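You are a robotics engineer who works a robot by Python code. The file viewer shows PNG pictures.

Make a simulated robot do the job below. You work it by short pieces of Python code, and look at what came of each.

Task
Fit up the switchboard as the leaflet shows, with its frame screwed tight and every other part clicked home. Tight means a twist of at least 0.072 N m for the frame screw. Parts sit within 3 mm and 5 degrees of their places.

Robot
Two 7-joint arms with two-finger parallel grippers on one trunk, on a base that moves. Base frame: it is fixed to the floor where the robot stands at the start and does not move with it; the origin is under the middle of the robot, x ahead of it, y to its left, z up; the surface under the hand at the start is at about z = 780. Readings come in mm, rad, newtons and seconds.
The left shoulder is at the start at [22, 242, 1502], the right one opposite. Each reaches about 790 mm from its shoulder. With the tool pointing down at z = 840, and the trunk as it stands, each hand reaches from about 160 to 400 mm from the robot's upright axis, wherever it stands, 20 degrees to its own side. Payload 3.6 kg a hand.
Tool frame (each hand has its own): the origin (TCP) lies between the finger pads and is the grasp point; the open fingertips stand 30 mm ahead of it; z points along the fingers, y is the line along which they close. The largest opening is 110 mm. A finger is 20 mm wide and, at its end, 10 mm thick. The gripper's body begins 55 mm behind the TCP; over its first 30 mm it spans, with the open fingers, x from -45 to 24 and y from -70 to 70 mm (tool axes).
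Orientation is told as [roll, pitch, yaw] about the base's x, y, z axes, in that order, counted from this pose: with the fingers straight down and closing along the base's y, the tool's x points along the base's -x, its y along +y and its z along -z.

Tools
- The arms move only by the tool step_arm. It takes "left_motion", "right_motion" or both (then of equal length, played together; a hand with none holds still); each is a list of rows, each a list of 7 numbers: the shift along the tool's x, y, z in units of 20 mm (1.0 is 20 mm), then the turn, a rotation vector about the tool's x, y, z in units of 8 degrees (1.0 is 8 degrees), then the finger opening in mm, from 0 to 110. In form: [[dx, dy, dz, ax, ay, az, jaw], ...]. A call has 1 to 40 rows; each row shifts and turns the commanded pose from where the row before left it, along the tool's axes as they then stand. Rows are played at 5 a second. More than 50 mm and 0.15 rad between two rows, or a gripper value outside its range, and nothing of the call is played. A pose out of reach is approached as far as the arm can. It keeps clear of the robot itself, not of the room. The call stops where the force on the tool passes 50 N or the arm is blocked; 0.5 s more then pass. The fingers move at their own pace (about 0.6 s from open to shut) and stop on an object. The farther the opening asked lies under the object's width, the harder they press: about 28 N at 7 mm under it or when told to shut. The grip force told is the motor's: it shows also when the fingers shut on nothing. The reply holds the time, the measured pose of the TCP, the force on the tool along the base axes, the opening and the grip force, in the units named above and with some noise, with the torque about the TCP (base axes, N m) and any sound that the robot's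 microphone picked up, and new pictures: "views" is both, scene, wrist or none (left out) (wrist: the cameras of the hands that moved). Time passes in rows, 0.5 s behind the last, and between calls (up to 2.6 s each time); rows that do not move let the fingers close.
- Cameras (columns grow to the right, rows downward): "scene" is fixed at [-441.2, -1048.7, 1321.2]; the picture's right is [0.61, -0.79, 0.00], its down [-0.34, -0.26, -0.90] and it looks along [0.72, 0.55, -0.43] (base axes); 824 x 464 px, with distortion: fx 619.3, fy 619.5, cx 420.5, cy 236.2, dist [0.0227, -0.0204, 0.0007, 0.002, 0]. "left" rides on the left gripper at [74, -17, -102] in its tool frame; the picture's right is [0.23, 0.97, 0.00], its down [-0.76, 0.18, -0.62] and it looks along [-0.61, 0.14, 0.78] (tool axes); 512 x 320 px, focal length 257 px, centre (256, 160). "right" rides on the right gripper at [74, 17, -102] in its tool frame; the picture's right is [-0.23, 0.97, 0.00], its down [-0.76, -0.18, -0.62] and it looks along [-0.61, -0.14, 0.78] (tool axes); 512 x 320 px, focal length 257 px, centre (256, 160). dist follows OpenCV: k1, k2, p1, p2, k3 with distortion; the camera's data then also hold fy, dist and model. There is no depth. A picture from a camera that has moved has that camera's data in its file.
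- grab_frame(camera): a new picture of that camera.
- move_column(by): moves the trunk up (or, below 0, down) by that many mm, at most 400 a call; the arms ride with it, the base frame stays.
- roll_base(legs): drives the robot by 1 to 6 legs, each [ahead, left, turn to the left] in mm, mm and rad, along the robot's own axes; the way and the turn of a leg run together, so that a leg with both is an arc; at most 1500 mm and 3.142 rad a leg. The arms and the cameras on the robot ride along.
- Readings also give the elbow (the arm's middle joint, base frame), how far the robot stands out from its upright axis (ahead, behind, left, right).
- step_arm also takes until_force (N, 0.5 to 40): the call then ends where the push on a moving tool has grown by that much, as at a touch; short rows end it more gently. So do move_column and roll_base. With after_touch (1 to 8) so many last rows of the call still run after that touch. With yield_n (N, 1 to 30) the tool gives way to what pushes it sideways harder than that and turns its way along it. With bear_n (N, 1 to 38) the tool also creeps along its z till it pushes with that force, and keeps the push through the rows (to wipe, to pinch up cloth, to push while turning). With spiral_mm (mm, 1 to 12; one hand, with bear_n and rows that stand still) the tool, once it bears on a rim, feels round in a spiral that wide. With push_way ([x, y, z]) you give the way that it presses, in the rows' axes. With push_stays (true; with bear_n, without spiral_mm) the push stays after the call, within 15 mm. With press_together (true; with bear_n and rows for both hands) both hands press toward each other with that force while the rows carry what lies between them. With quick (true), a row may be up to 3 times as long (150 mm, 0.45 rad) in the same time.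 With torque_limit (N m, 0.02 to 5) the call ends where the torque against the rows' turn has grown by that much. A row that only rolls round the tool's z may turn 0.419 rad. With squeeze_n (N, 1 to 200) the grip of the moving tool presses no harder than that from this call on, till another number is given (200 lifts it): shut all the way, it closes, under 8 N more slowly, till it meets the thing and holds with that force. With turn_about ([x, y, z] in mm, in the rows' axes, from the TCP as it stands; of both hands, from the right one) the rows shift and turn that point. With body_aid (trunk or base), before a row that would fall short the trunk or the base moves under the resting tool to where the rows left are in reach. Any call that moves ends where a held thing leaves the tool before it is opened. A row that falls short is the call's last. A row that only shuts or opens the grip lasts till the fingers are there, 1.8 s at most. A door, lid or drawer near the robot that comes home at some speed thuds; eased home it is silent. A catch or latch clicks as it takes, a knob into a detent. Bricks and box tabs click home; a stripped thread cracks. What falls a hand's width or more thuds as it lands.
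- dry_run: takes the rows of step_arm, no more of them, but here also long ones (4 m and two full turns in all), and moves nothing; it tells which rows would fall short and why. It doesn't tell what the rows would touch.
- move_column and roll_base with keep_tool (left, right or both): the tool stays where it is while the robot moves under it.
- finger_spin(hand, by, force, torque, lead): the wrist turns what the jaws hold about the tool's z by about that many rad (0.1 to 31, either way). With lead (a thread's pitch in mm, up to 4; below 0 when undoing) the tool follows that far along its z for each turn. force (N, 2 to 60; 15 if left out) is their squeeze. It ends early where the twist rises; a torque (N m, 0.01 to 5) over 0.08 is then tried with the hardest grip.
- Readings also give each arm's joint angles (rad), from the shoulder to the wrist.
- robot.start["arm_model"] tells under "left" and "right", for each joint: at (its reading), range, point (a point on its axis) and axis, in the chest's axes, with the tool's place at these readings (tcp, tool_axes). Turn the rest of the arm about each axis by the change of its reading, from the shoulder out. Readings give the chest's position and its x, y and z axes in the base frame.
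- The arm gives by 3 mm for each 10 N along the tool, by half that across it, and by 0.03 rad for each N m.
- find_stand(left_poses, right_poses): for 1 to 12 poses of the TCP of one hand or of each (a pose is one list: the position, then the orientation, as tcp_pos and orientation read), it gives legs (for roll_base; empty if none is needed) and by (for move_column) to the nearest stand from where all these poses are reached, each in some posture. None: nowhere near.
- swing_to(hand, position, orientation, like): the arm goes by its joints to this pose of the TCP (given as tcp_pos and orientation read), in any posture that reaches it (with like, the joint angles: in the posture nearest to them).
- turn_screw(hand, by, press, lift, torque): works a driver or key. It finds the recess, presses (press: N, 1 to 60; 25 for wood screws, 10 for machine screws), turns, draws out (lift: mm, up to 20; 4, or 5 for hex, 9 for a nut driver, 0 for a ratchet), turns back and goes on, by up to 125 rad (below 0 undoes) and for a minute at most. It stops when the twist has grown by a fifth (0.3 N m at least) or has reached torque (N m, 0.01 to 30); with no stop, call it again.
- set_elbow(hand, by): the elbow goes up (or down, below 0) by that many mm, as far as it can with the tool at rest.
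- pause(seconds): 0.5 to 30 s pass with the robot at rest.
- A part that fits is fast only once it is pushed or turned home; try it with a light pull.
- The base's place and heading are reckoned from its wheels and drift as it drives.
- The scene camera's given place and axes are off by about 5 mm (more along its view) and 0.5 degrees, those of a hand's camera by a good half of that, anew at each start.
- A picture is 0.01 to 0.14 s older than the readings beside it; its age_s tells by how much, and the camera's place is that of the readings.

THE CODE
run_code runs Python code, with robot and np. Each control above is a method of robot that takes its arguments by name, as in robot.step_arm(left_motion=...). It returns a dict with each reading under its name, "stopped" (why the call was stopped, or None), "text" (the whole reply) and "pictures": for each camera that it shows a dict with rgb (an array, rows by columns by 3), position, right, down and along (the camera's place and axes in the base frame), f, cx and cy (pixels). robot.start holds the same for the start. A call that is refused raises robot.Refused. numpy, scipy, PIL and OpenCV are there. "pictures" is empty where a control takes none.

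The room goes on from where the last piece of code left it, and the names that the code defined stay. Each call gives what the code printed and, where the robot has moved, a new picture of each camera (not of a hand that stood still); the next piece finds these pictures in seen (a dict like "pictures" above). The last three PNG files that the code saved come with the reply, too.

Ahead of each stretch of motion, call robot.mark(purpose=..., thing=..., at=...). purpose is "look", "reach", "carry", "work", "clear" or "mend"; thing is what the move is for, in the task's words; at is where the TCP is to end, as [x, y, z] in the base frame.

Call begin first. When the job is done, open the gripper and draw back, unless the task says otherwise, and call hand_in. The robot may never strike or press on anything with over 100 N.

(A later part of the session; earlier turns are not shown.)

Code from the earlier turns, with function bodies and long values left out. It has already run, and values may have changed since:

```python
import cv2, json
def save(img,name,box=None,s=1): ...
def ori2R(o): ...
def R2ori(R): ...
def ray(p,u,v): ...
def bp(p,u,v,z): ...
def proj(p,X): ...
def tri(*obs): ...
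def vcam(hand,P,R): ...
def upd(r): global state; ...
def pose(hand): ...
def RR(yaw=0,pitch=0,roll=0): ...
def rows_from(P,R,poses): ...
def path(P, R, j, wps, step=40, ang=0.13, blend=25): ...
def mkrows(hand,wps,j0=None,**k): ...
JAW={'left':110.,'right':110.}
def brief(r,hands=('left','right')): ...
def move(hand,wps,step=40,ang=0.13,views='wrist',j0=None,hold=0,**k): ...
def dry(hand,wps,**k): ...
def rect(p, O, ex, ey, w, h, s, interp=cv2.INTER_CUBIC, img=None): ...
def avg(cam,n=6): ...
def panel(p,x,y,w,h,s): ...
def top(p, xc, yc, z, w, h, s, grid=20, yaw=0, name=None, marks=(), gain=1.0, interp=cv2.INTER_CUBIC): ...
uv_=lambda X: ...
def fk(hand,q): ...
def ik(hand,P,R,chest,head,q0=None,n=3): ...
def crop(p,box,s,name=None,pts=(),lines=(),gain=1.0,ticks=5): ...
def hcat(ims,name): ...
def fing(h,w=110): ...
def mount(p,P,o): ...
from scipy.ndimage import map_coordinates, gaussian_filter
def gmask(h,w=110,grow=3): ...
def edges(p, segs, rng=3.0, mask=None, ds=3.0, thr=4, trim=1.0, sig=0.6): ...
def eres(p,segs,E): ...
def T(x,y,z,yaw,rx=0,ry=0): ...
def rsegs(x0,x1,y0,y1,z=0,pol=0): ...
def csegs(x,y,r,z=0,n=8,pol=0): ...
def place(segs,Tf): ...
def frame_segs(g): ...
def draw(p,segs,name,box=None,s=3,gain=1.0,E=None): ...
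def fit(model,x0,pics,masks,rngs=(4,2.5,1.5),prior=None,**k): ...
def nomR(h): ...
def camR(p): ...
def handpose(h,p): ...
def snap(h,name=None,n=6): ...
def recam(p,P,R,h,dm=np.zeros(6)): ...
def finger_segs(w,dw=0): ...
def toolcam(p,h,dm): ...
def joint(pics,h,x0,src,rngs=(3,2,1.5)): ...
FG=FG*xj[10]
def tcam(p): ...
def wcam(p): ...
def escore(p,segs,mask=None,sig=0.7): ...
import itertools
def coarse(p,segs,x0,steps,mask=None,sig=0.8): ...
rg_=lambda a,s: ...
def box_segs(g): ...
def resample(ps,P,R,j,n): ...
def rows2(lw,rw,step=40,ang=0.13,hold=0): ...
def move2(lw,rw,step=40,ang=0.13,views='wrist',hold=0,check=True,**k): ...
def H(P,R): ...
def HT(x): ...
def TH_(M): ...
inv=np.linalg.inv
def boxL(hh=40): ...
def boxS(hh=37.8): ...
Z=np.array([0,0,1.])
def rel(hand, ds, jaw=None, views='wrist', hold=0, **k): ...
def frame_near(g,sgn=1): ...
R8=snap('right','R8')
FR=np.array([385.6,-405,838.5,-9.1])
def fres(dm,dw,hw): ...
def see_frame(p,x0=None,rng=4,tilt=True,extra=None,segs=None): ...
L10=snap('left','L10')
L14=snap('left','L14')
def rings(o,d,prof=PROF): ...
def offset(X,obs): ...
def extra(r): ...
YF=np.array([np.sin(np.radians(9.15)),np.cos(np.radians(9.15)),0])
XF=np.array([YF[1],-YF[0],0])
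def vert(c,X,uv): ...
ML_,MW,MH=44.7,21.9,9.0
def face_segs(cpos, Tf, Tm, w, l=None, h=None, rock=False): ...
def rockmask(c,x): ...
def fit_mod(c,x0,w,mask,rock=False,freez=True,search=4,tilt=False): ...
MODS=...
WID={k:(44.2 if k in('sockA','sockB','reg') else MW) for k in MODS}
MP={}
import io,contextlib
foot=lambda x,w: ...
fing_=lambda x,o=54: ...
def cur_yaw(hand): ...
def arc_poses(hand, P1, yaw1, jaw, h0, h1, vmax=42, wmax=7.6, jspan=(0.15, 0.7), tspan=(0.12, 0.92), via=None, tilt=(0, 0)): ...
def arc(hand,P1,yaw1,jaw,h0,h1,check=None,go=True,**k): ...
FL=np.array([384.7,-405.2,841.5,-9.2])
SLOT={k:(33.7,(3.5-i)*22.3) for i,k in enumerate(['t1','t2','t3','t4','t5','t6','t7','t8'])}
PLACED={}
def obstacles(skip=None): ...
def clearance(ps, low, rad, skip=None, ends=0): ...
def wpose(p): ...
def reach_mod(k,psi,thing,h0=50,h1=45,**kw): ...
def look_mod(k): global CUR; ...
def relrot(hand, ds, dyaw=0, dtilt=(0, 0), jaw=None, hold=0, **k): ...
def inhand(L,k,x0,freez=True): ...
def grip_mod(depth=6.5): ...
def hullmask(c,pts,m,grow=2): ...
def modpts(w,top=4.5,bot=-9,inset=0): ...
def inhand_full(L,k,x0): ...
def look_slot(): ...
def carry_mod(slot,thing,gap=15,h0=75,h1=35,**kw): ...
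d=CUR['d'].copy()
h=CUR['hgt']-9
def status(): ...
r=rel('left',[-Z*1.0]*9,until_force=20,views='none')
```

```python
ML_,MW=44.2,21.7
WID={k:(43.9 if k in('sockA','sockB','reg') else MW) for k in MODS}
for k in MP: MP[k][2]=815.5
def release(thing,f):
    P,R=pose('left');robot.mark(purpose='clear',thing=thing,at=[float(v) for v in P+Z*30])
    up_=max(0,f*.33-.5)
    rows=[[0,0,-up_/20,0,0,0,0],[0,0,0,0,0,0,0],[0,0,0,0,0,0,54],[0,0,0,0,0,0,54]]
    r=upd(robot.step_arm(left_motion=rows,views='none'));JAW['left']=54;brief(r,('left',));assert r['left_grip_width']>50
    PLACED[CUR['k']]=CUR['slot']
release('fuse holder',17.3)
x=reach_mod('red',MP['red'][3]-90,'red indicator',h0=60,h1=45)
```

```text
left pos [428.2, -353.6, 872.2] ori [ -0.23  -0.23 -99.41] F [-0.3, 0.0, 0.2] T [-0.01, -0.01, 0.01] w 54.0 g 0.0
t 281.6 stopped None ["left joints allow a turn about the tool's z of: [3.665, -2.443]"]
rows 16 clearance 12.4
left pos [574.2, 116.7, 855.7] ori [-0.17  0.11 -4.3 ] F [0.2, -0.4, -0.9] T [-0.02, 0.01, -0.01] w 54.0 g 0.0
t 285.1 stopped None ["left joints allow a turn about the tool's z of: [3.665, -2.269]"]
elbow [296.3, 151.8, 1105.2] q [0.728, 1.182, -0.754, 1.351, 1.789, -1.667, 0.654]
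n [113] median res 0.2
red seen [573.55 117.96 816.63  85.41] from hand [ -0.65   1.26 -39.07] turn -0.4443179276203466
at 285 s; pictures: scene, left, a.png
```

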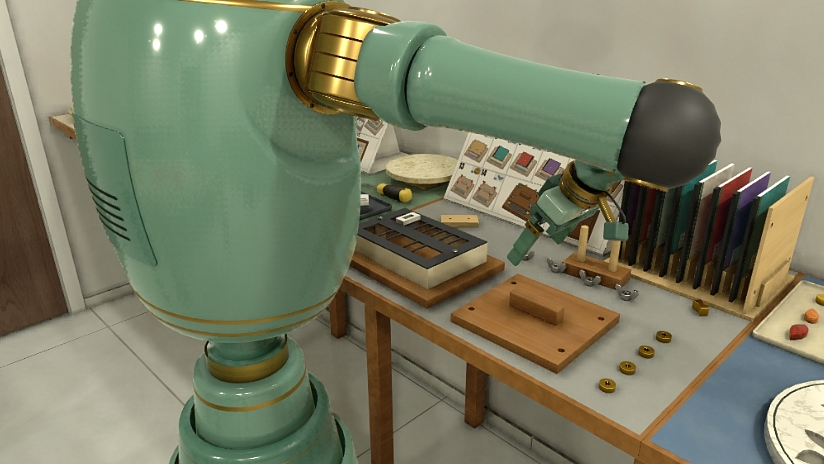

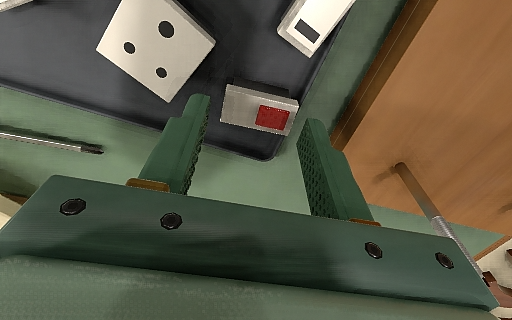

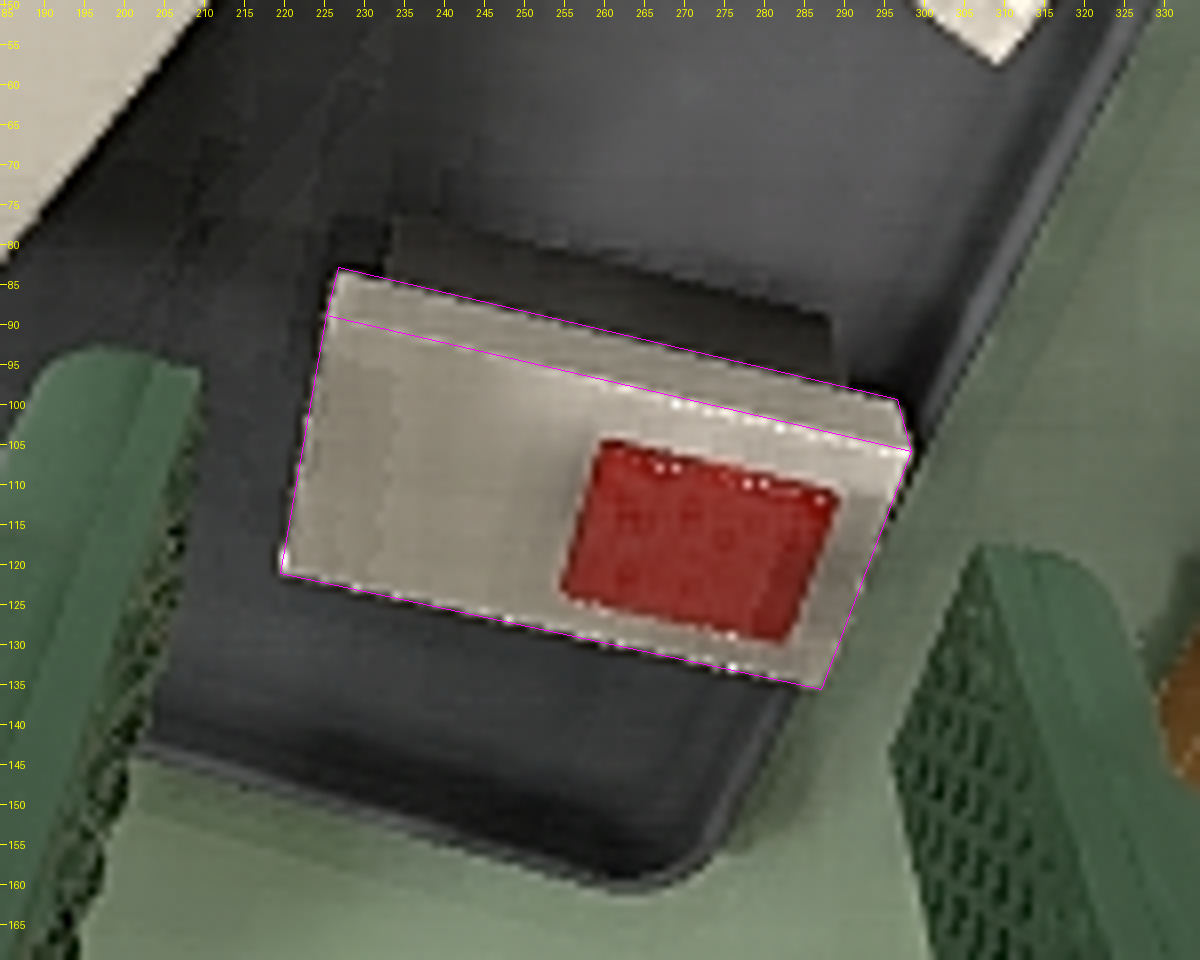

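```python
grip_mod()
CUR['ih']=inhand_full(CUR['Lg'],CUR['k'],CUR['ih'])[0];print(CUR['ih'])
carry_mod('t1','red indicator',gap=12,h0=100,h1=40)
```

```text
left pos [574.4, 118.4, 840.1] ori [-0.17  0.11 -4.64] F [-0.1, -0.2, -0.5] T [-0.04, 0.0, 0.01] w 54.0 g 0.0
t 286.4 stopped None ["left joints allow a turn about the tool's z of: [3.491, -2.269]"]
left pos [575.1, 116.3, 841.3] ori [-0.17  0.17 -4.64] F [0.6, 0.5, 1.9] T [-0.02, -0.02, 0.0] w 43.7 g 28.2
t 287.3 stopped None ["left joints allow a turn about the tool's z of: [3.491, -2.269]"]
n [83] median res 0.54
in hand, expected [ -0.02   0.04  23.5   89.92 179.96   0.11] seen [  1.14   0.    23.5   90.12 179.96   0.11]
n [113] median res 0.16
[ -0.18   0.08  26.21  90.16 179.96   0.11]
rows 18 clearance 11.2
left pos [429.1, -332.1, 909.0] ori [  0.23  -0.11 -99.35] F [0.0, -0.4, 0.1] T [-0.03, 0.0, 0.03] w 43.7 g 27.9
t 291.5 stopped None ["left joints allow a turn about the tool's z of: [3.84, -2.443]"]
elbow [399.5, -51.8, 1029.5] q [1.009, 0.403, -1.182, 2.009, 1.922, -2.403, 0.74]
n [111] median res 0.16
n [456] median res 0.31
in hand [ -0.15   0.02  26.09  89.94 179.96   0.11] 
frame [ 385.54 -403.72  843.37   -9.08] tilt of module [-0.04 -0.34] 
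window from body: across 1.73 along 0.61 top over frame 39.5 turn 0.21
at 292 s; pictures: scene, left, a.png
```

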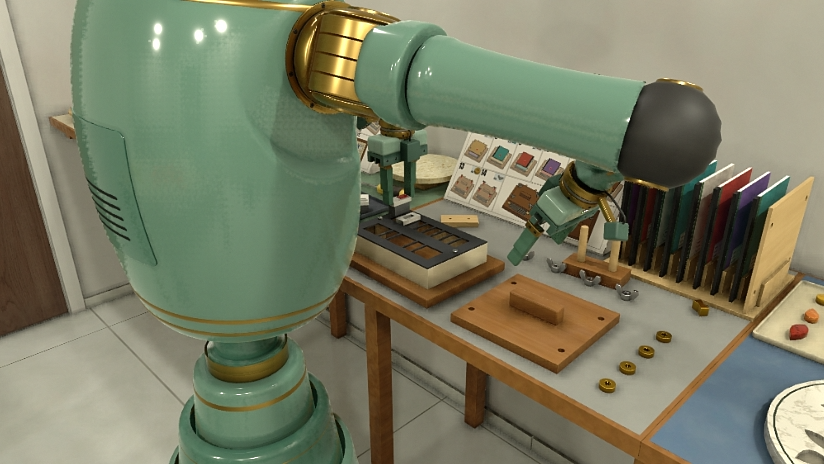

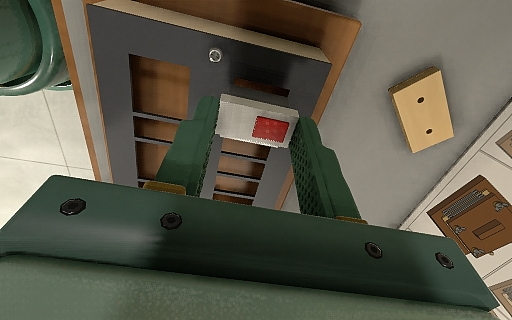

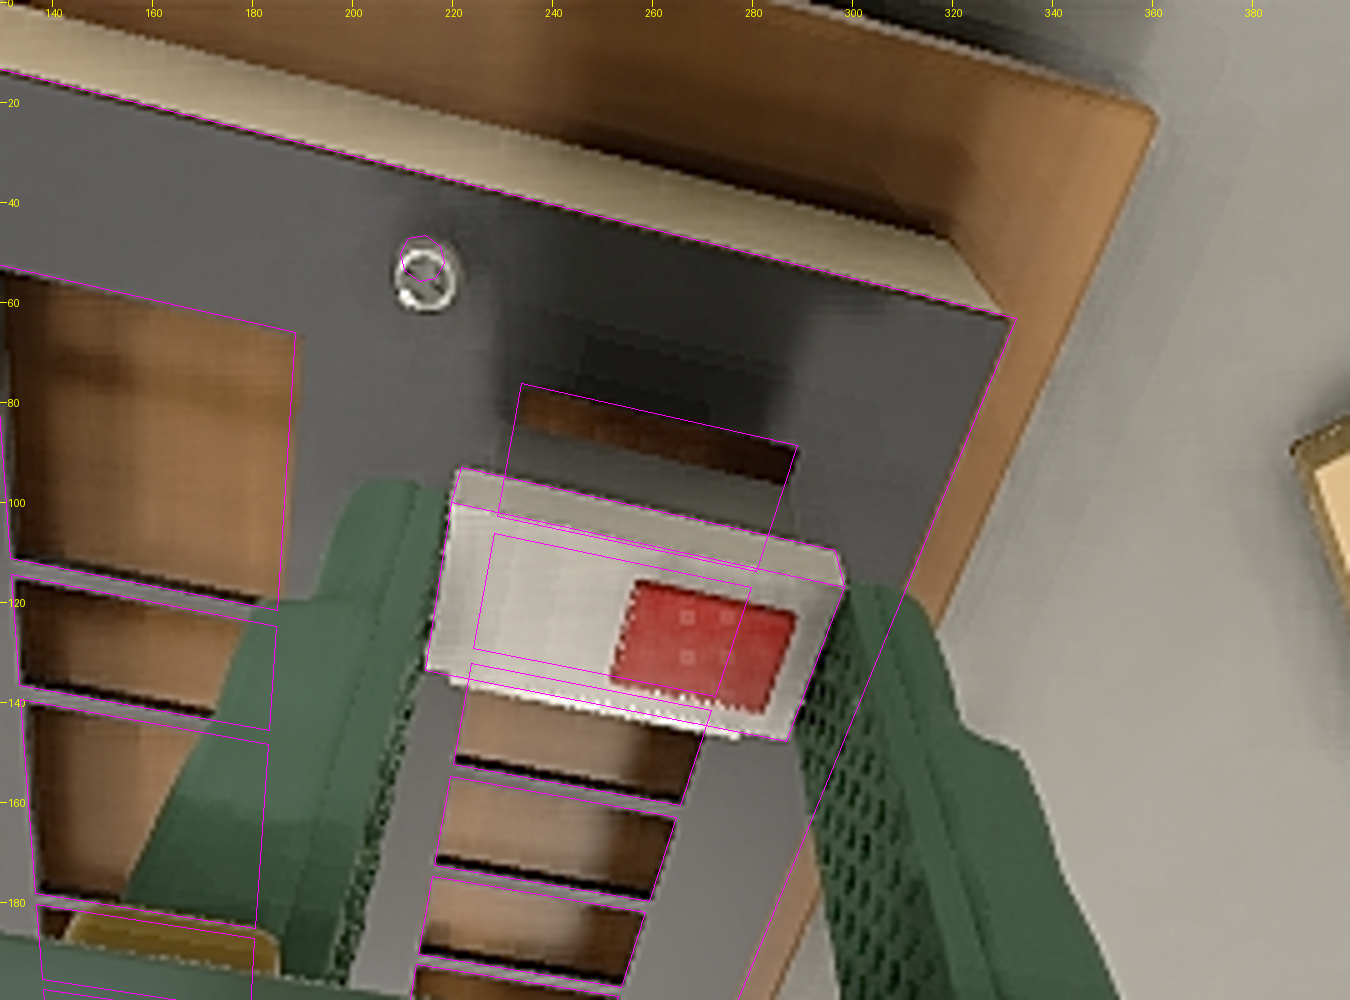

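```python
def chroma(c):
    a=np.asarray(c['rgb']).astype(float);q={k:v for k,v in c.items() if k not in('_g','_gs')}
    q['rgb']=np.repeat((a[...,0]-a[...,2])[...,None]*1.5,3,2);return q
def frame_rects(g):
    Lf,Wf,pit,rib,wl,ro,hd_,hr=g;o=[]
    for k in range(8): y=(k-3.5)*pit;o.append((ro-wl/2,ro+wl/2,y-pit/2+rib/2,y+pit/2-rib/2))
    for y,n in((-3,2),(-1.5,1),(0,2),(1.5,1),(3,2)): o.append((-ro-wl/2,-ro+wl/2,(y-n/2)*pit+rib/2,(y+n/2)*pit-rib/2))
    return (-Wf/2,Wf/2,-Lf/2,Lf/2),o
def frame_csegs(g,q,t):
    out,wins=frame_rects(g);s=[]
    for rc,pol in[(out,1)]+[(w,-1) for w in wins]:
        x0,x1,y0,y1=rc;side=[q[1]<y0,q[0]>x1,q[1]>y1,q[0]<x0]
        for (A,B,_),sd in zip(rsegs(*rc),side):
            z=-t if (sd if pol>0 else not sd) else 0
            s.append(((A[0],A[1],z),(B[0],B[1],z),pol))
    return s
def pscore(p,segs,mask,sig=.9):
    if '_g' not in p:
        im=p['rgb'][...,0];p['_g']=(gaussian_filter(im,sig,order=(0,1)),gaussian_filter(im,sig,order=(1,0)))
    gx,gy=p['_g'];A=np.array([s[0] for s in segs]);B=np.array([s[1] for s in segs]);pol=np.array([s[2] for s in segs]);n=np.maximum(1,(np.linalg.norm(B-A,axis=1)/3).astype(int))
    idx=np.repeat(np.arange(len(segs)),n);t=np.concatenate([(np.arange(k)+.5)/k for k in n])[:,None];X0=A[idx]+t*(B-A)[idx];D0=(B-A)[idx]
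    def sc(x):
        Tf=T(*x);X=Tf(X0);a=proj(p,X);d=proj(p,Tf(X0+.01*D0))-a;d/=np.linalg.norm(d,axis=1)[:,None]
        ok=(a[:,0]>1)&(a[:,0]<510)&(a[:,1]>1)&(a[:,1]<318)&((X-p['position'])@p['along']>20);ok[ok]=~mask[a[ok,1].astype(int),a[ok,0].astype(int)]
        a=a[ok];d=d[ok];g=(map_coordinates(gy,[a[:,1],a[:,0]],order=1)*d[:,0]-map_coordinates(gx,[a[:,1],a[:,0]],order=1)*d[:,1])*pol[idx][ok]
        return (np.sign(g)*np.sqrt(np.abs(g))).mean()
    return sc
FT=2.5
def frame2(L,extra=None,x0=None,free=False,rng=4):
    c=wcam(L);p=chroma(c);m=gmask(L['hand'],max(L['w'],0)+1)
    if extra is not None: m=m|extra
    x0=np.array(FL if x0 is None else x0,float);q=(inv(HT(x0))@np.r_[c['position'],1])[:3];segs=frame_csegs(FG,q,FT);sc=pscore(p,segs,m)
    x=max((x0+d for d in itertools.product(rg_(rng,1),rg_(rng,1),rg_(4,2),[0])),key=sc)
    if free:
        y=fit(lambda y,i:place(frame_csegs([y[7],y[8],FG[2],y[9],y[10],y[11],0,0],q,y[6]),T(*y[:6])),[*x,0,0,FT,FG[0],FG[1],FG[3],FG[4],FG[5]],[p],[m],rngs=(2.5,2,2),ds=2,thr=3,trim=2.5);return y
    return fit(lambda y,i:place(segs,T(*y)),x,[p],[m],rngs=(2.5,2,2),ds=2,thr=3,trim=2.5)
print(FG)
print(frame2(R8,x0=FR,free=True));print(frame2(L10,free=True));print(frame2(L14,free=True))
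L=CUR['Ls'];c=wcam(L);xm=CUR['xm']
m=hullmask(c,T(*xm)(np.r_[modpts(MW),modpts(MW,-9,-31,1)]),np.zeros((320,512),bool));m=hullmask(c,T(*T(*FL)([*SLOT['t2'],9]),FL[3])(modpts(MW)),m,4)
print(frame2(L,m,free=True));x=frame2(L,m);print(x)
draw(c,place(frame_segs(FG),T(*x)),'a.png',(60,0,360,210),5,gain=1.3)
```

```text
[220.57 149.78  22.3    2.69  38.02  33.7  201.07   2.56]
n [603] median res 0.16
[ 385.64 -405.57  840.47   -9.09   -0.03    0.13    3.11  218.18  147.81
    2.85   38.33   33.68]
n [385] median res 0.03
[ 383.88 -404.37  841.72   -9.34   -0.12    0.06    3.11  219.67  148.27
    2.97   38.41   33.47]
n [397] median res 0.07
[ 385.72 -406.4   842.6    -9.19   -0.19    0.32    2.79  219.71  148.25
    2.99   38.57   33.6 ]
n [418] median res 0.08
[ 385.98 -403.93  843.28   -9.2     0.05    0.09    2.65  219.4   147.82
    3.35   38.73   33.75]
n [422] median res 0.16
[ 385.69 -404.96  841.45   -9.18]
at 292 s; pictures: a.png
```

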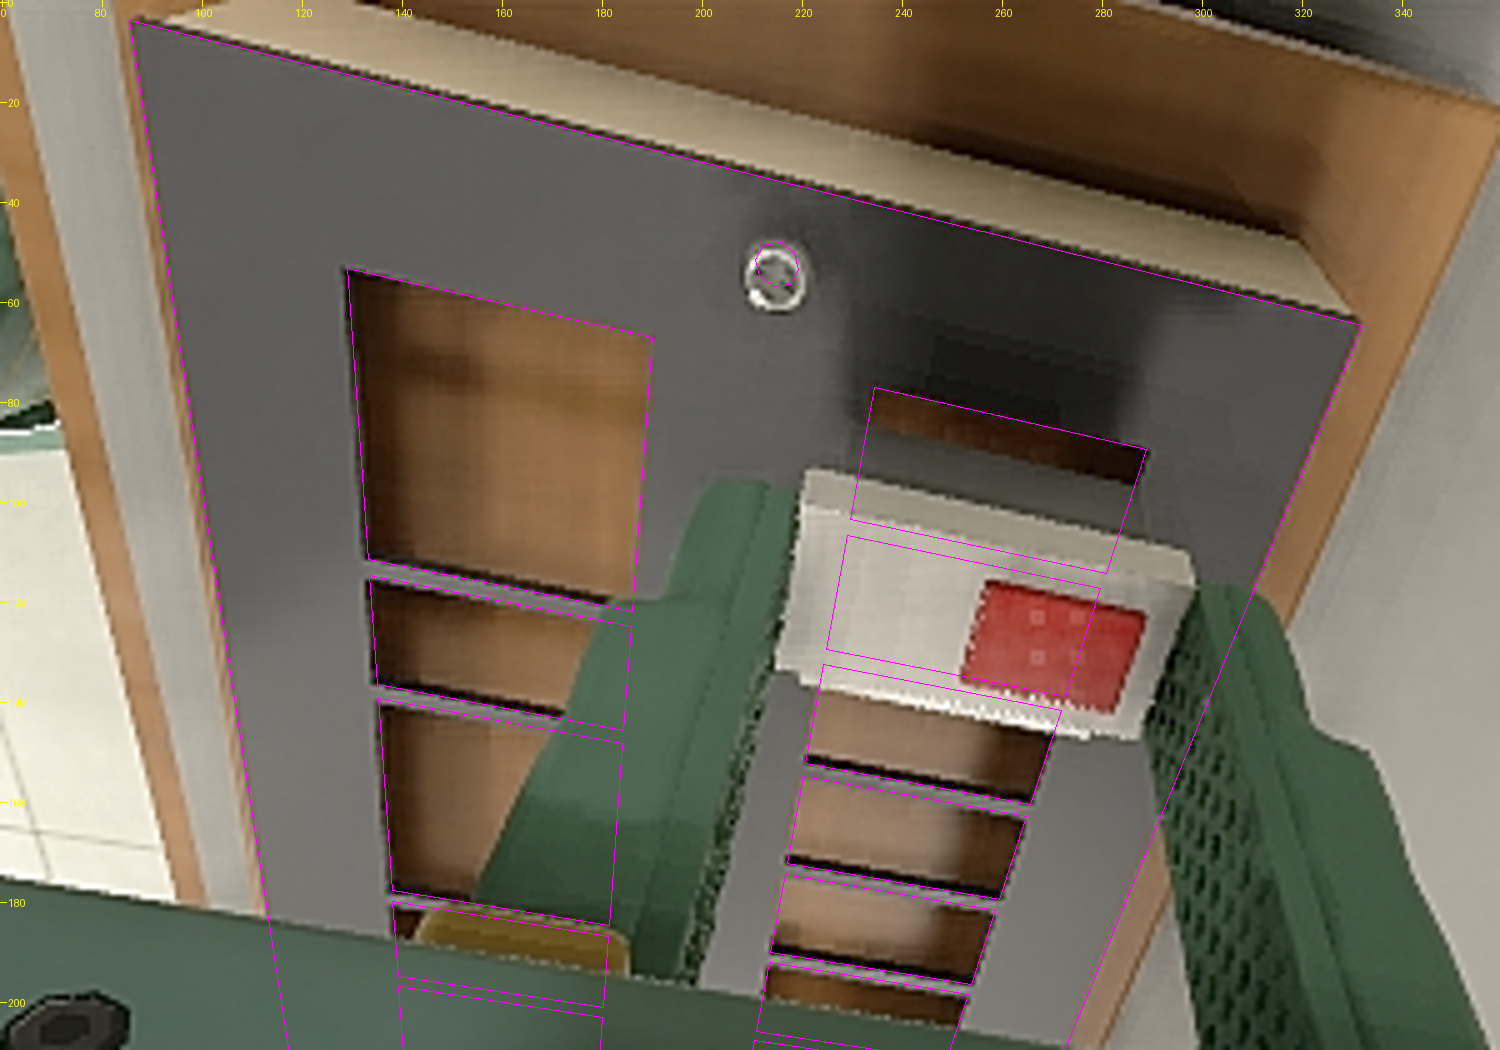

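```python
FG=np.array([221.6,149.5,22.5,3.0,38.8,33.9,202.9,2.5]);FT=3.0
ML_,MW=44.6,22.0;WID={k:(44.5 if k in('sockA','sockB','reg') else MW) for k in MODS}
SLOT={k:(33.9,(3.5-i)*22.5) for i,k in enumerate(['t1','t2','t3','t4','t5','t6','t7','t8'])}
SLOT.update(b1=(-33.9,67.5),b2=(-33.9,33.75),b3=(-33.9,0),b4=(-33.9,-33.75),b5=(-33.9,-67.5))
for k in MP: MP[k][2]=814.5
FL=np.array([385.3,-405.2,841.0,-9.2])
def occl(c,xm,k,depth=31):
    m=hullmask(c,T(*xm)(np.r_[modpts(WID[k],14 if k=='reg' else 4.5),modpts(WID[k],-9,-depth,1)]),np.zeros((320,512),bool),3)
    for kk,ss in PLACED.items(): m=hullmask(c,T(*T(*FL)([*SLOT[ss],9]),FL[3])(np.r_[modpts(WID[kk]),modpts(WID[kk],-9,-31,1)]),m,4)
    return m
def look_slot(L=None):
    k,s=CUR['k'],CUR['slot'];L=L or snap('left');c=wcam(L);P,R=wpose(L)
    ih,segs=inhand_full(L,k,CUR['ih']);xm=TH_(H(P,R)@HT(ih))
    x=frame2(L,occl(c,xm,k))
    tgt=T(*x)([*SLOT[s],0]);bot=T(*xm)([0,0,-20]);d=tgt-bot;dy=((x[3]-xm[3])+90)%180-90
    print('in hand',ih,'\nframe',x,'tilt of module',xm[4:],'\nwindow from body: across',round(d@XF,2),'along',round(d@YF,2),'top over frame',round(xm[2]-x[2],1),'turn',round(dy,2))
    draw(c,place(frame_segs(FG),T(*x))+place(segs,T(*xm)),'a.png',(130,0,400,200),5,gain=1.3)
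    CUR.update(d=d,dy=dy,hgt=xm[2]-x[2],ih2=ih,xm=xm,xf=x,Ls=L)
def status():
    k=CUR['k'];L=snap('left');c=wcam(L);P,R=wpose(L)
    with contextlib.redirect_stdout(io.StringIO()):
        ih,segs=inhand_full(L,k,CUR['ih2']);xm=TH_(H(P,R)@HT(ih));x=frame2(L,occl(c,xm,k))
    d=T(*x)([*SLOT[CUR['slot']],0])-xm[:3]
    print('in hand',ih[:4],'frame',x,'window from face: across',round(d@XF,2),'along',round(d@YF,2),'top over frame',round(xm[2]-x[2],1))
    Rp=snap('right');S=avg('scene',4);q=proj(wcam(Rp),xm[:3])[0].astype(int);qs=proj(S,xm[:3]+[-17,-5,-3])[0].astype(int)
    hcat([draw(c,place(frame_segs(FG),T(*x)),None,(195,50,325,170),5,gain=1.3),crop(Rp,(int(q[0])-25,int(q[1])-25,int(q[0])+25,int(q[1])+20),10,gain=1.3),crop(S,(int(qs[0])-25,int(qs[1])-20,int(qs[0])+25,int(qs[1])+25),9,gain=1.2)],'b.png')
    CUR.update(d=d,hgt=xm[2]-x[2])
CUR['ih']=CUR['ih2'];look_slot(CUR['Ls'])
```

```text
n [116] median res 0.22
n [424] median res 0.1
in hand [ -0.61   0.07  26.7   89.92 179.96   0.11] 
frame [ 385.54 -405.53  841.55   -9.17] tilt of module [-0.04 -0.34] 
window from body: across 2.3 along -0.07 top over frame 40.8 turn 0.11
at 292 s; pictures: a.png
```

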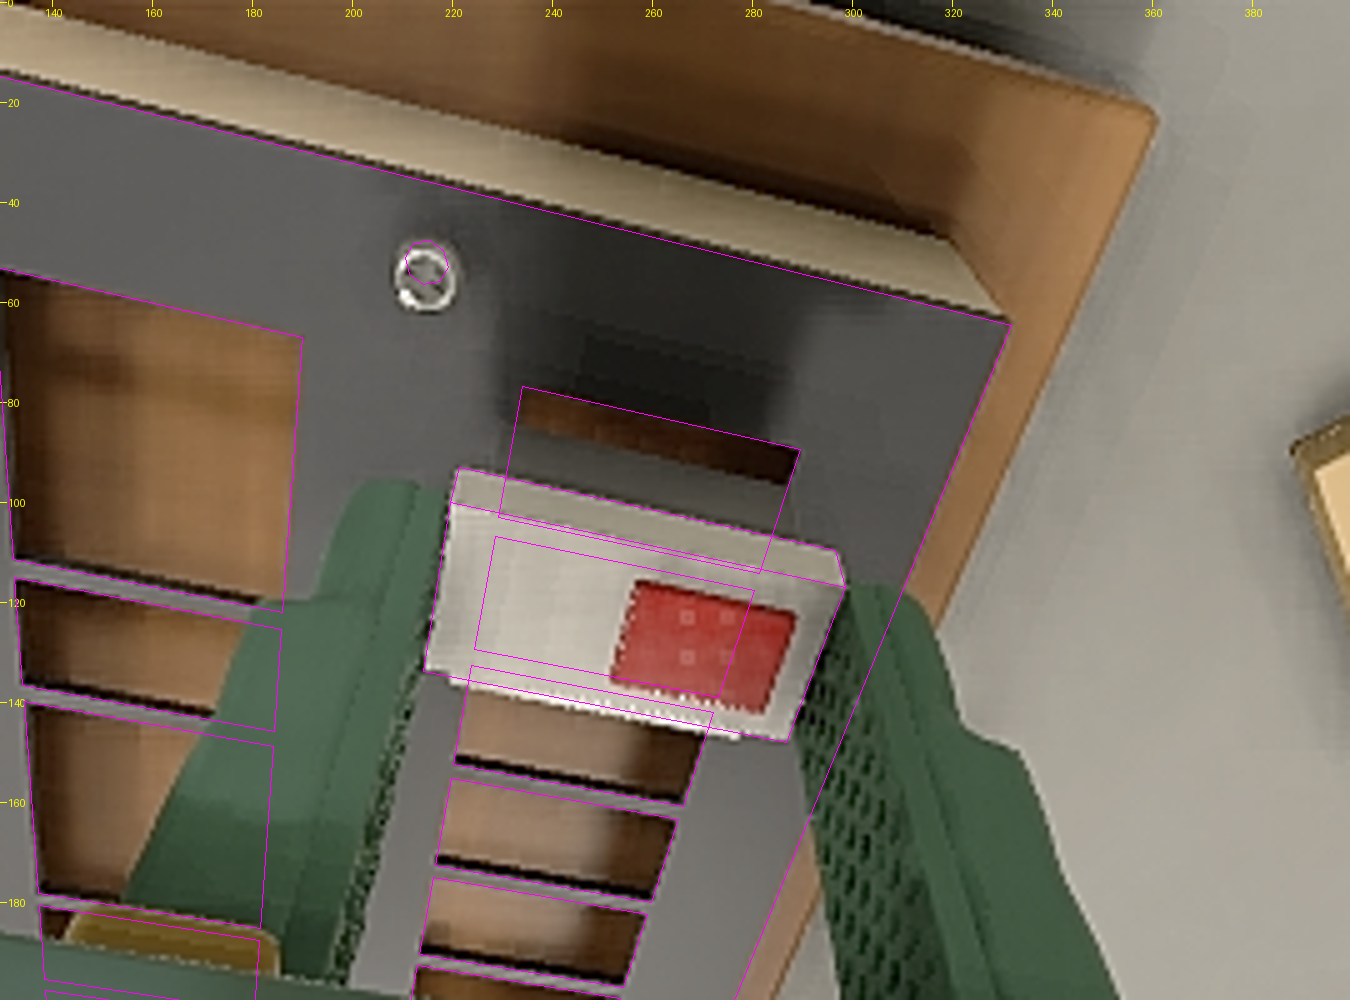

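```python
def insert(thing,press=True):
    P,R=pose('left');d=CUR['d'].copy();d[2]=0;h=CUR['hgt']-10.5
    assert np.linalg.norm(d)<5 and abs(CUR['dy'])<3
    robot.mark(purpose='work',thing=thing,at=[float(v) for v in P+d-Z*(h+2)])
    n=int(np.ceil((h-1)/4.6))
    r=relrot('left',[d-Z*1]+[-Z*(h-1)/n]*n,CUR['dy'],until_force=6)
    if r['stopped']: status();return None
    if press: return push()
def push(n=7,f=20):
    r=rel('left',[-Z*1.5]*n,until_force=f,views='none');status()
    CUR['snap']='snap' in r['text'];CUR['f']=r['left_ft_force'][2];print('SNAP' if CUR['snap'] else 'no snap');return r
r=insert('red indicator')
```

```text
left pos [432.2, -332.6, 878.6] ori [  0.17  -0.06 -99.29] F [-0.2, 0.1, -0.5] T [0.0, 0.01, 0.03] w 43.7 g 27.7
t 293.5 stopped None ["left joints allow a turn about the tool's z of: [3.84, -2.443]"]
left pos [431.2, -332.5, 875.6] ori [  0.06  -0.06 -99.29] F [-1.9, 0.7, 0.6] T [0.02, 0.1, 0.01] w 43.7 g 28.1
t 295.7 stopped stopped in row 7 (left hand): the force on the tool changed by as much as was asked; the commanded pose now lies on the row's line, as far along as the tool got ["left joints allow a turn about the tool's z of: [3.665, -2.443]", 'heard: snap', "stopped in row 7 (left hand): the force on the tool changed by as much as was asked; the commanded pose now lies on the row's line, as far along as the tool got"]
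in hand [-1.05  0.24 27.62 89.66] frame [ 385.02 -404.77  841.11   -9.18] window from face: across -0.43 along 1.07 top over frame 6.9
SNAP
at 296 s; pictures: scene, left, b.png
```

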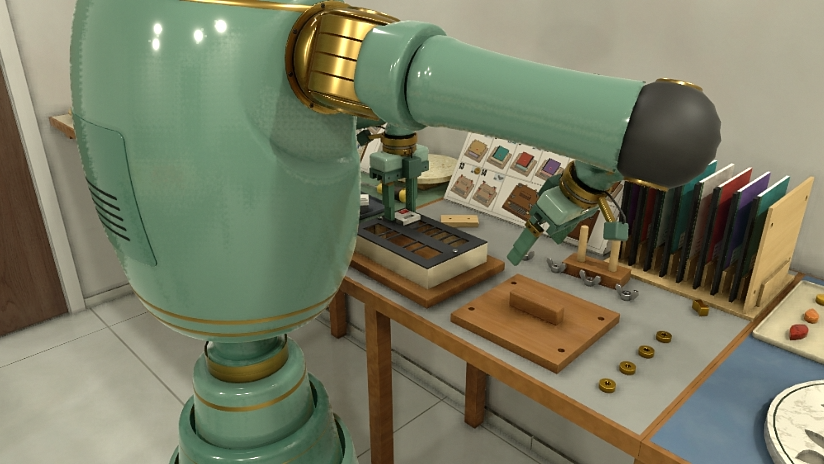

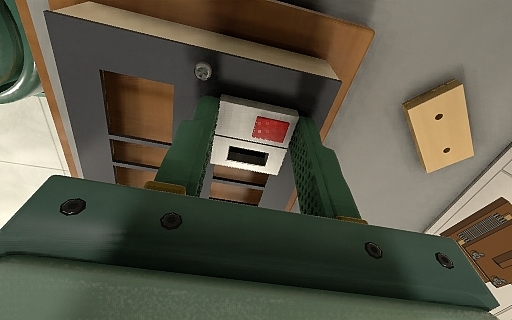

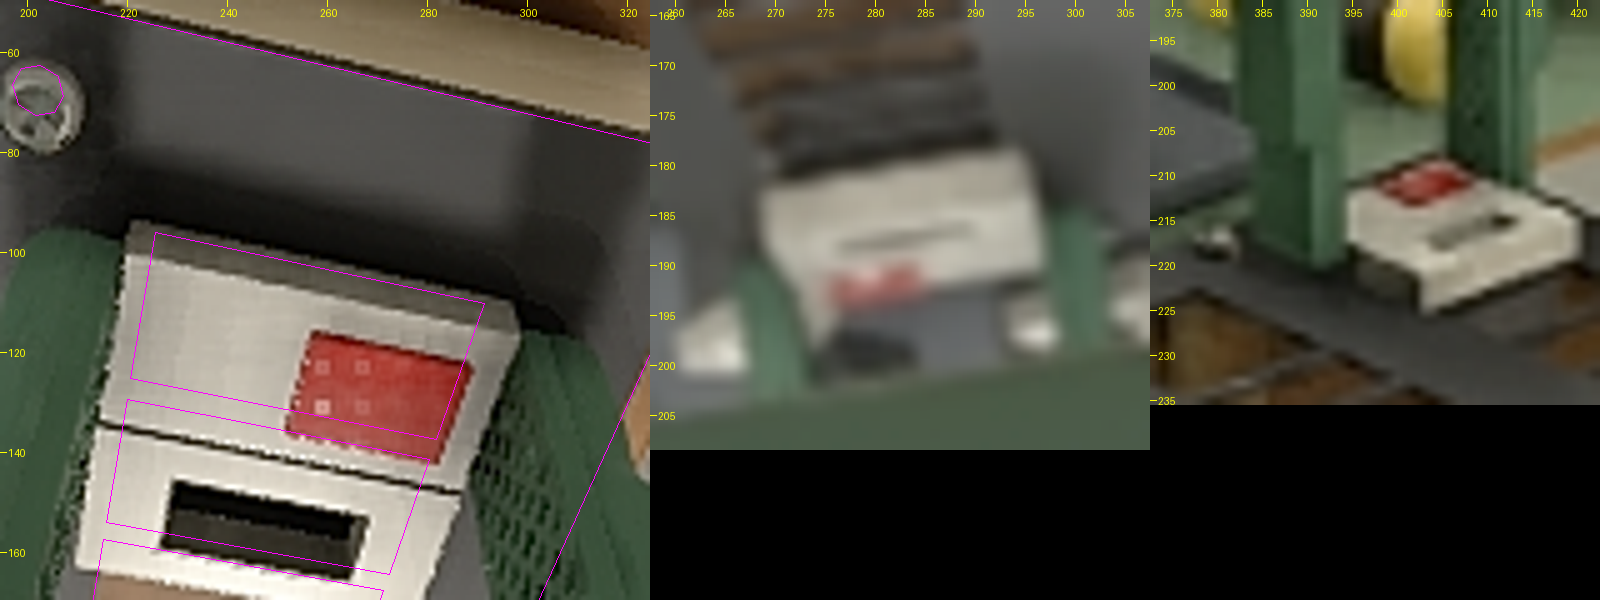

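```python
release('red indicator',CUR['f'])
MP['S7'][:2]=[360,-73]
x=reach_mod('S7',MP['S7'][3]-90,'switch',h0=60,h1=45)
```

```text
left pos [431.6, -332.8, 875.3] ori [  0.06   0.06 -99.29] F [-0.6, -0.6, -0.2] T [0.02, -0.05, -0.01] w 53.9 g 0.0
t 296.8 stopped None ["left joints allow a turn about the tool's z of: [3.665, -2.443]"]
rows 10 clearance 10.8
left pos [359.9, -71.3, 857.4] ori [   0.34    0.   -116.71] F [-0.3, 0.5, -0.8] T [0.0, 0.0, 0.0] w 53.9 g 0.1
t 299.3 stopped None ["left joints allow a turn about the tool's z of: [2.618, -3.316]"]
elbow [223.3, 180.2, 1103.0] q [0.113, 1.286, -0.578, 2.429, 1.454, -1.714, -0.351]
n [100] median res 0.2
S7 seen [358.65 -70.65 815.78 -26.85] from hand [ -1.25   0.65 -41.62] turn -0.16059637451513709
at 299 s; pictures: scene, left, a.png
```

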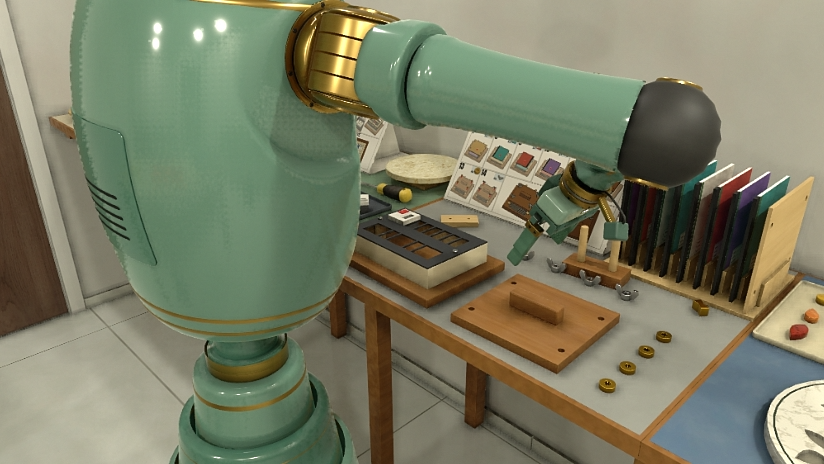

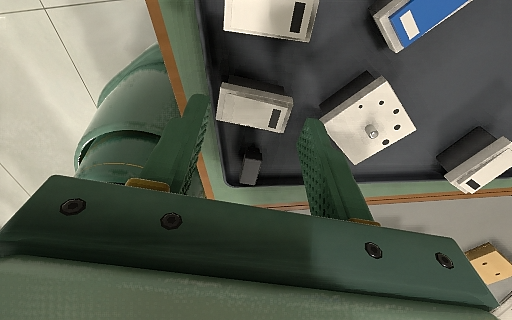

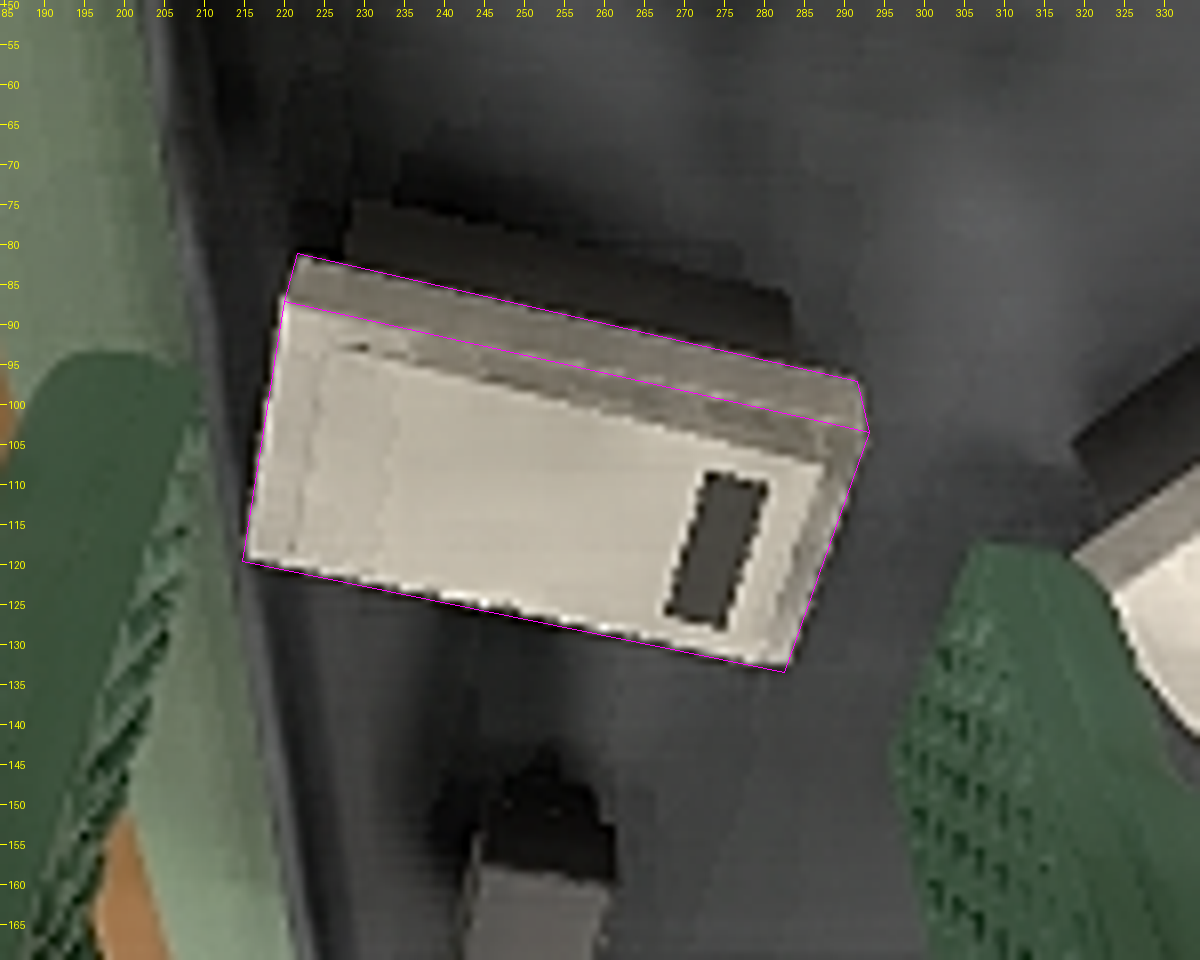

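```python
def take(slot,thing,gap=13,h0=100,h1=40,**kw):
    grip_mod();CUR['ih']=inhand_full(CUR['Lg'],CUR['k'],CUR['ih'])[0];print(CUR['ih'])
    carry_mod(slot,thing,gap=gap,h0=h0,h1=h1,**kw)
take('t3','switch')
```

```text
left pos [359.4, -72.8, 839.3] ori [   0.23    0.   -116.71] F [-0.9, -0.2, 1.0] T [0.02, 0.01, -0.03] w 53.9 g 0.1
t 300.5 stopped None ["left joints allow a turn about the tool's z of: [2.618, -3.316]"]
left pos [359.4, -72.3, 839.8] ori [   0.23   -0.11 -116.71] F [0.5, 0.3, 1.2] T [-0.02, 0.0, 0.01] w 44.0 g 28.2
t 301.4 stopped None ["left joints allow a turn about the tool's z of: [2.618, -3.316]"]
n [57] median res 0.14
in hand, expected [   0.02   -0.03   23.5    90.2  -179.94   -0.08] seen [   0.48    0.     23.5    89.86 -179.94   -0.08]
n [95] median res 0.21
[  -0.18    0.07   24.93   89.91 -179.94   -0.08]
rows 12 clearance 11.3
left pos [423.9, -378.2, 908.6] ori [  0.     0.34 -99.35] F [0.8, -0.4, -0.3] T [0.0, 0.02, 0.01] w 44.0 g 28.0
t 304.3 stopped None ["left joints allow a turn about the tool's z of: [4.014, -2.269]"]
elbow [406.1, -101.3, 1020.9] q [1.03, 0.253, -1.211, 1.89, 1.913, -2.435, 0.796]
n [95] median res 0.13
n [397] median res 0.14
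in hand [  -0.53    0.03   25.54   89.72 -179.94   -0.08] 
frame [ 385.74 -405.81  842.33   -9.2 ] tilt of module [0.45 0.07] 
window from body: across 0.63 along 0.59 top over frame 40.7 turn -0.21
at 304 s; pictures: scene, left, a.png
```

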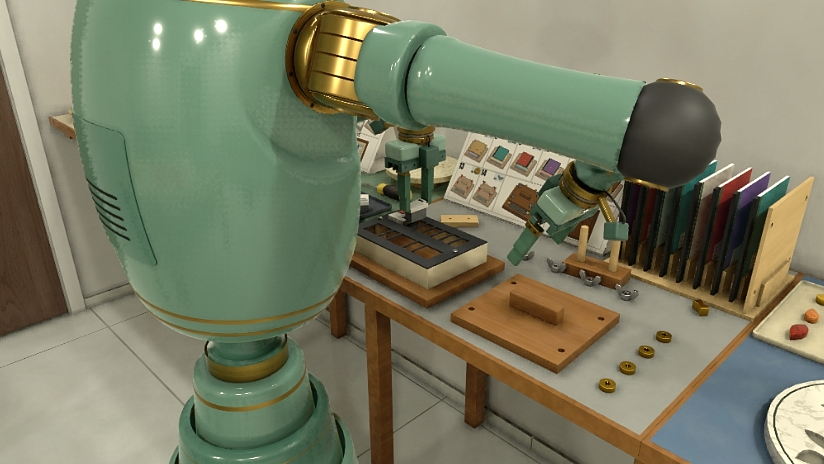

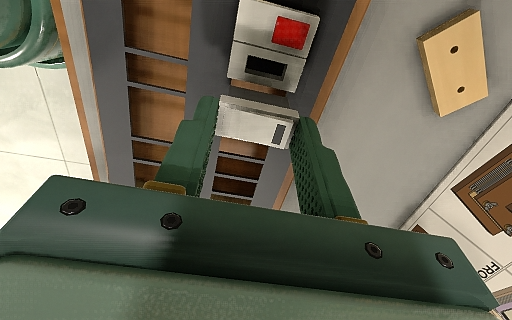

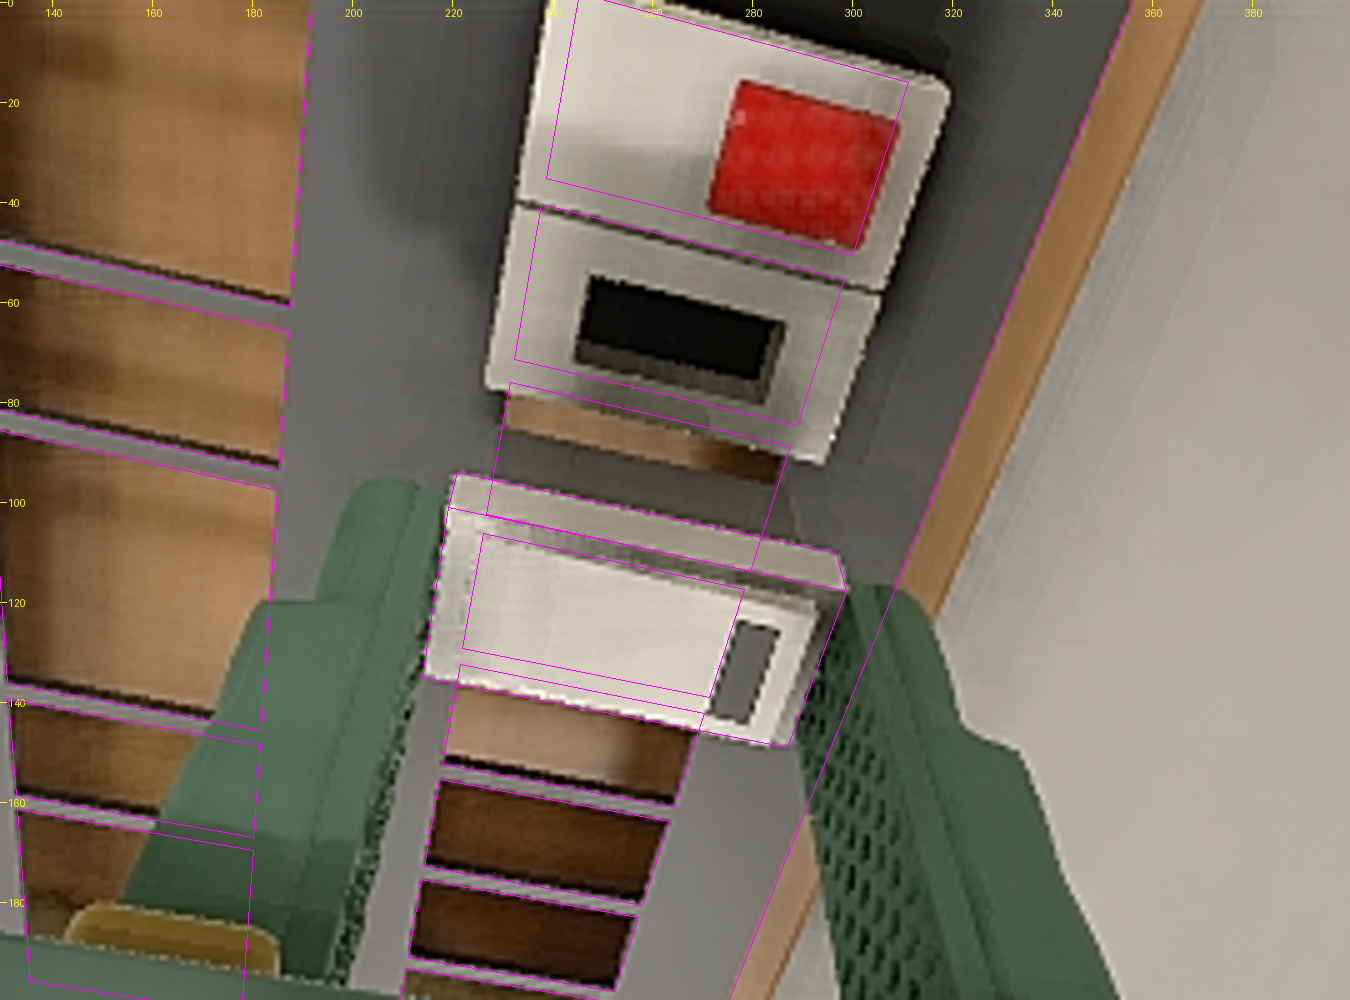

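```python
def insert(thing,press=True):
    P,R=pose('left');d=CUR['d']-YF*.55-XF*.2;d[2]=0;h=CUR['hgt']-9.5
    assert np.linalg.norm(d)<5 and abs(CUR['dy'])<3
    robot.mark(purpose='work',thing=thing,at=[float(v) for v in P+d-Z*(h+2)])
    n=int(np.ceil((h-1)/4.6))
    r=relrot('left',[d-Z*1]+[-Z*(h-1)/n]*n,CUR['dy'],until_force=6);CUR['snap']=False
    if r['stopped'] or 'snap' in r['text']: status();return None
    if press: return push(6)
r=insert('switch')
```

```text
left pos [423.9, -377.0, 876.6] ori [  0.11   0.29 -99.47] F [1.3, -0.1, 0.2] T [-0.05, -0.06, -0.01] w 44.0 g 27.7
t 306.3 stopped None ["left joints allow a turn about the tool's z of: [3.84, -2.269]"]
left pos [423.5, -378.2, 874.2] ori [  0.17   0.11 -99.35] F [-0.5, 1.4, 17.2] T [0.02, -0.02, -0.04] w 44.0 g 27.9
t 307.8 stopped None ["left joints allow a turn about the tool's z of: [3.665, -2.443]", 'heard: snap']
in hand [ 0.32 -0.03 25.59 89.69] frame [ 384.74 -405.86  841.03   -9.12] window from face: across -0.08 along -0.1 top over frame 7.6
SNAP
at 308 s; pictures: scene, left, b.png
```

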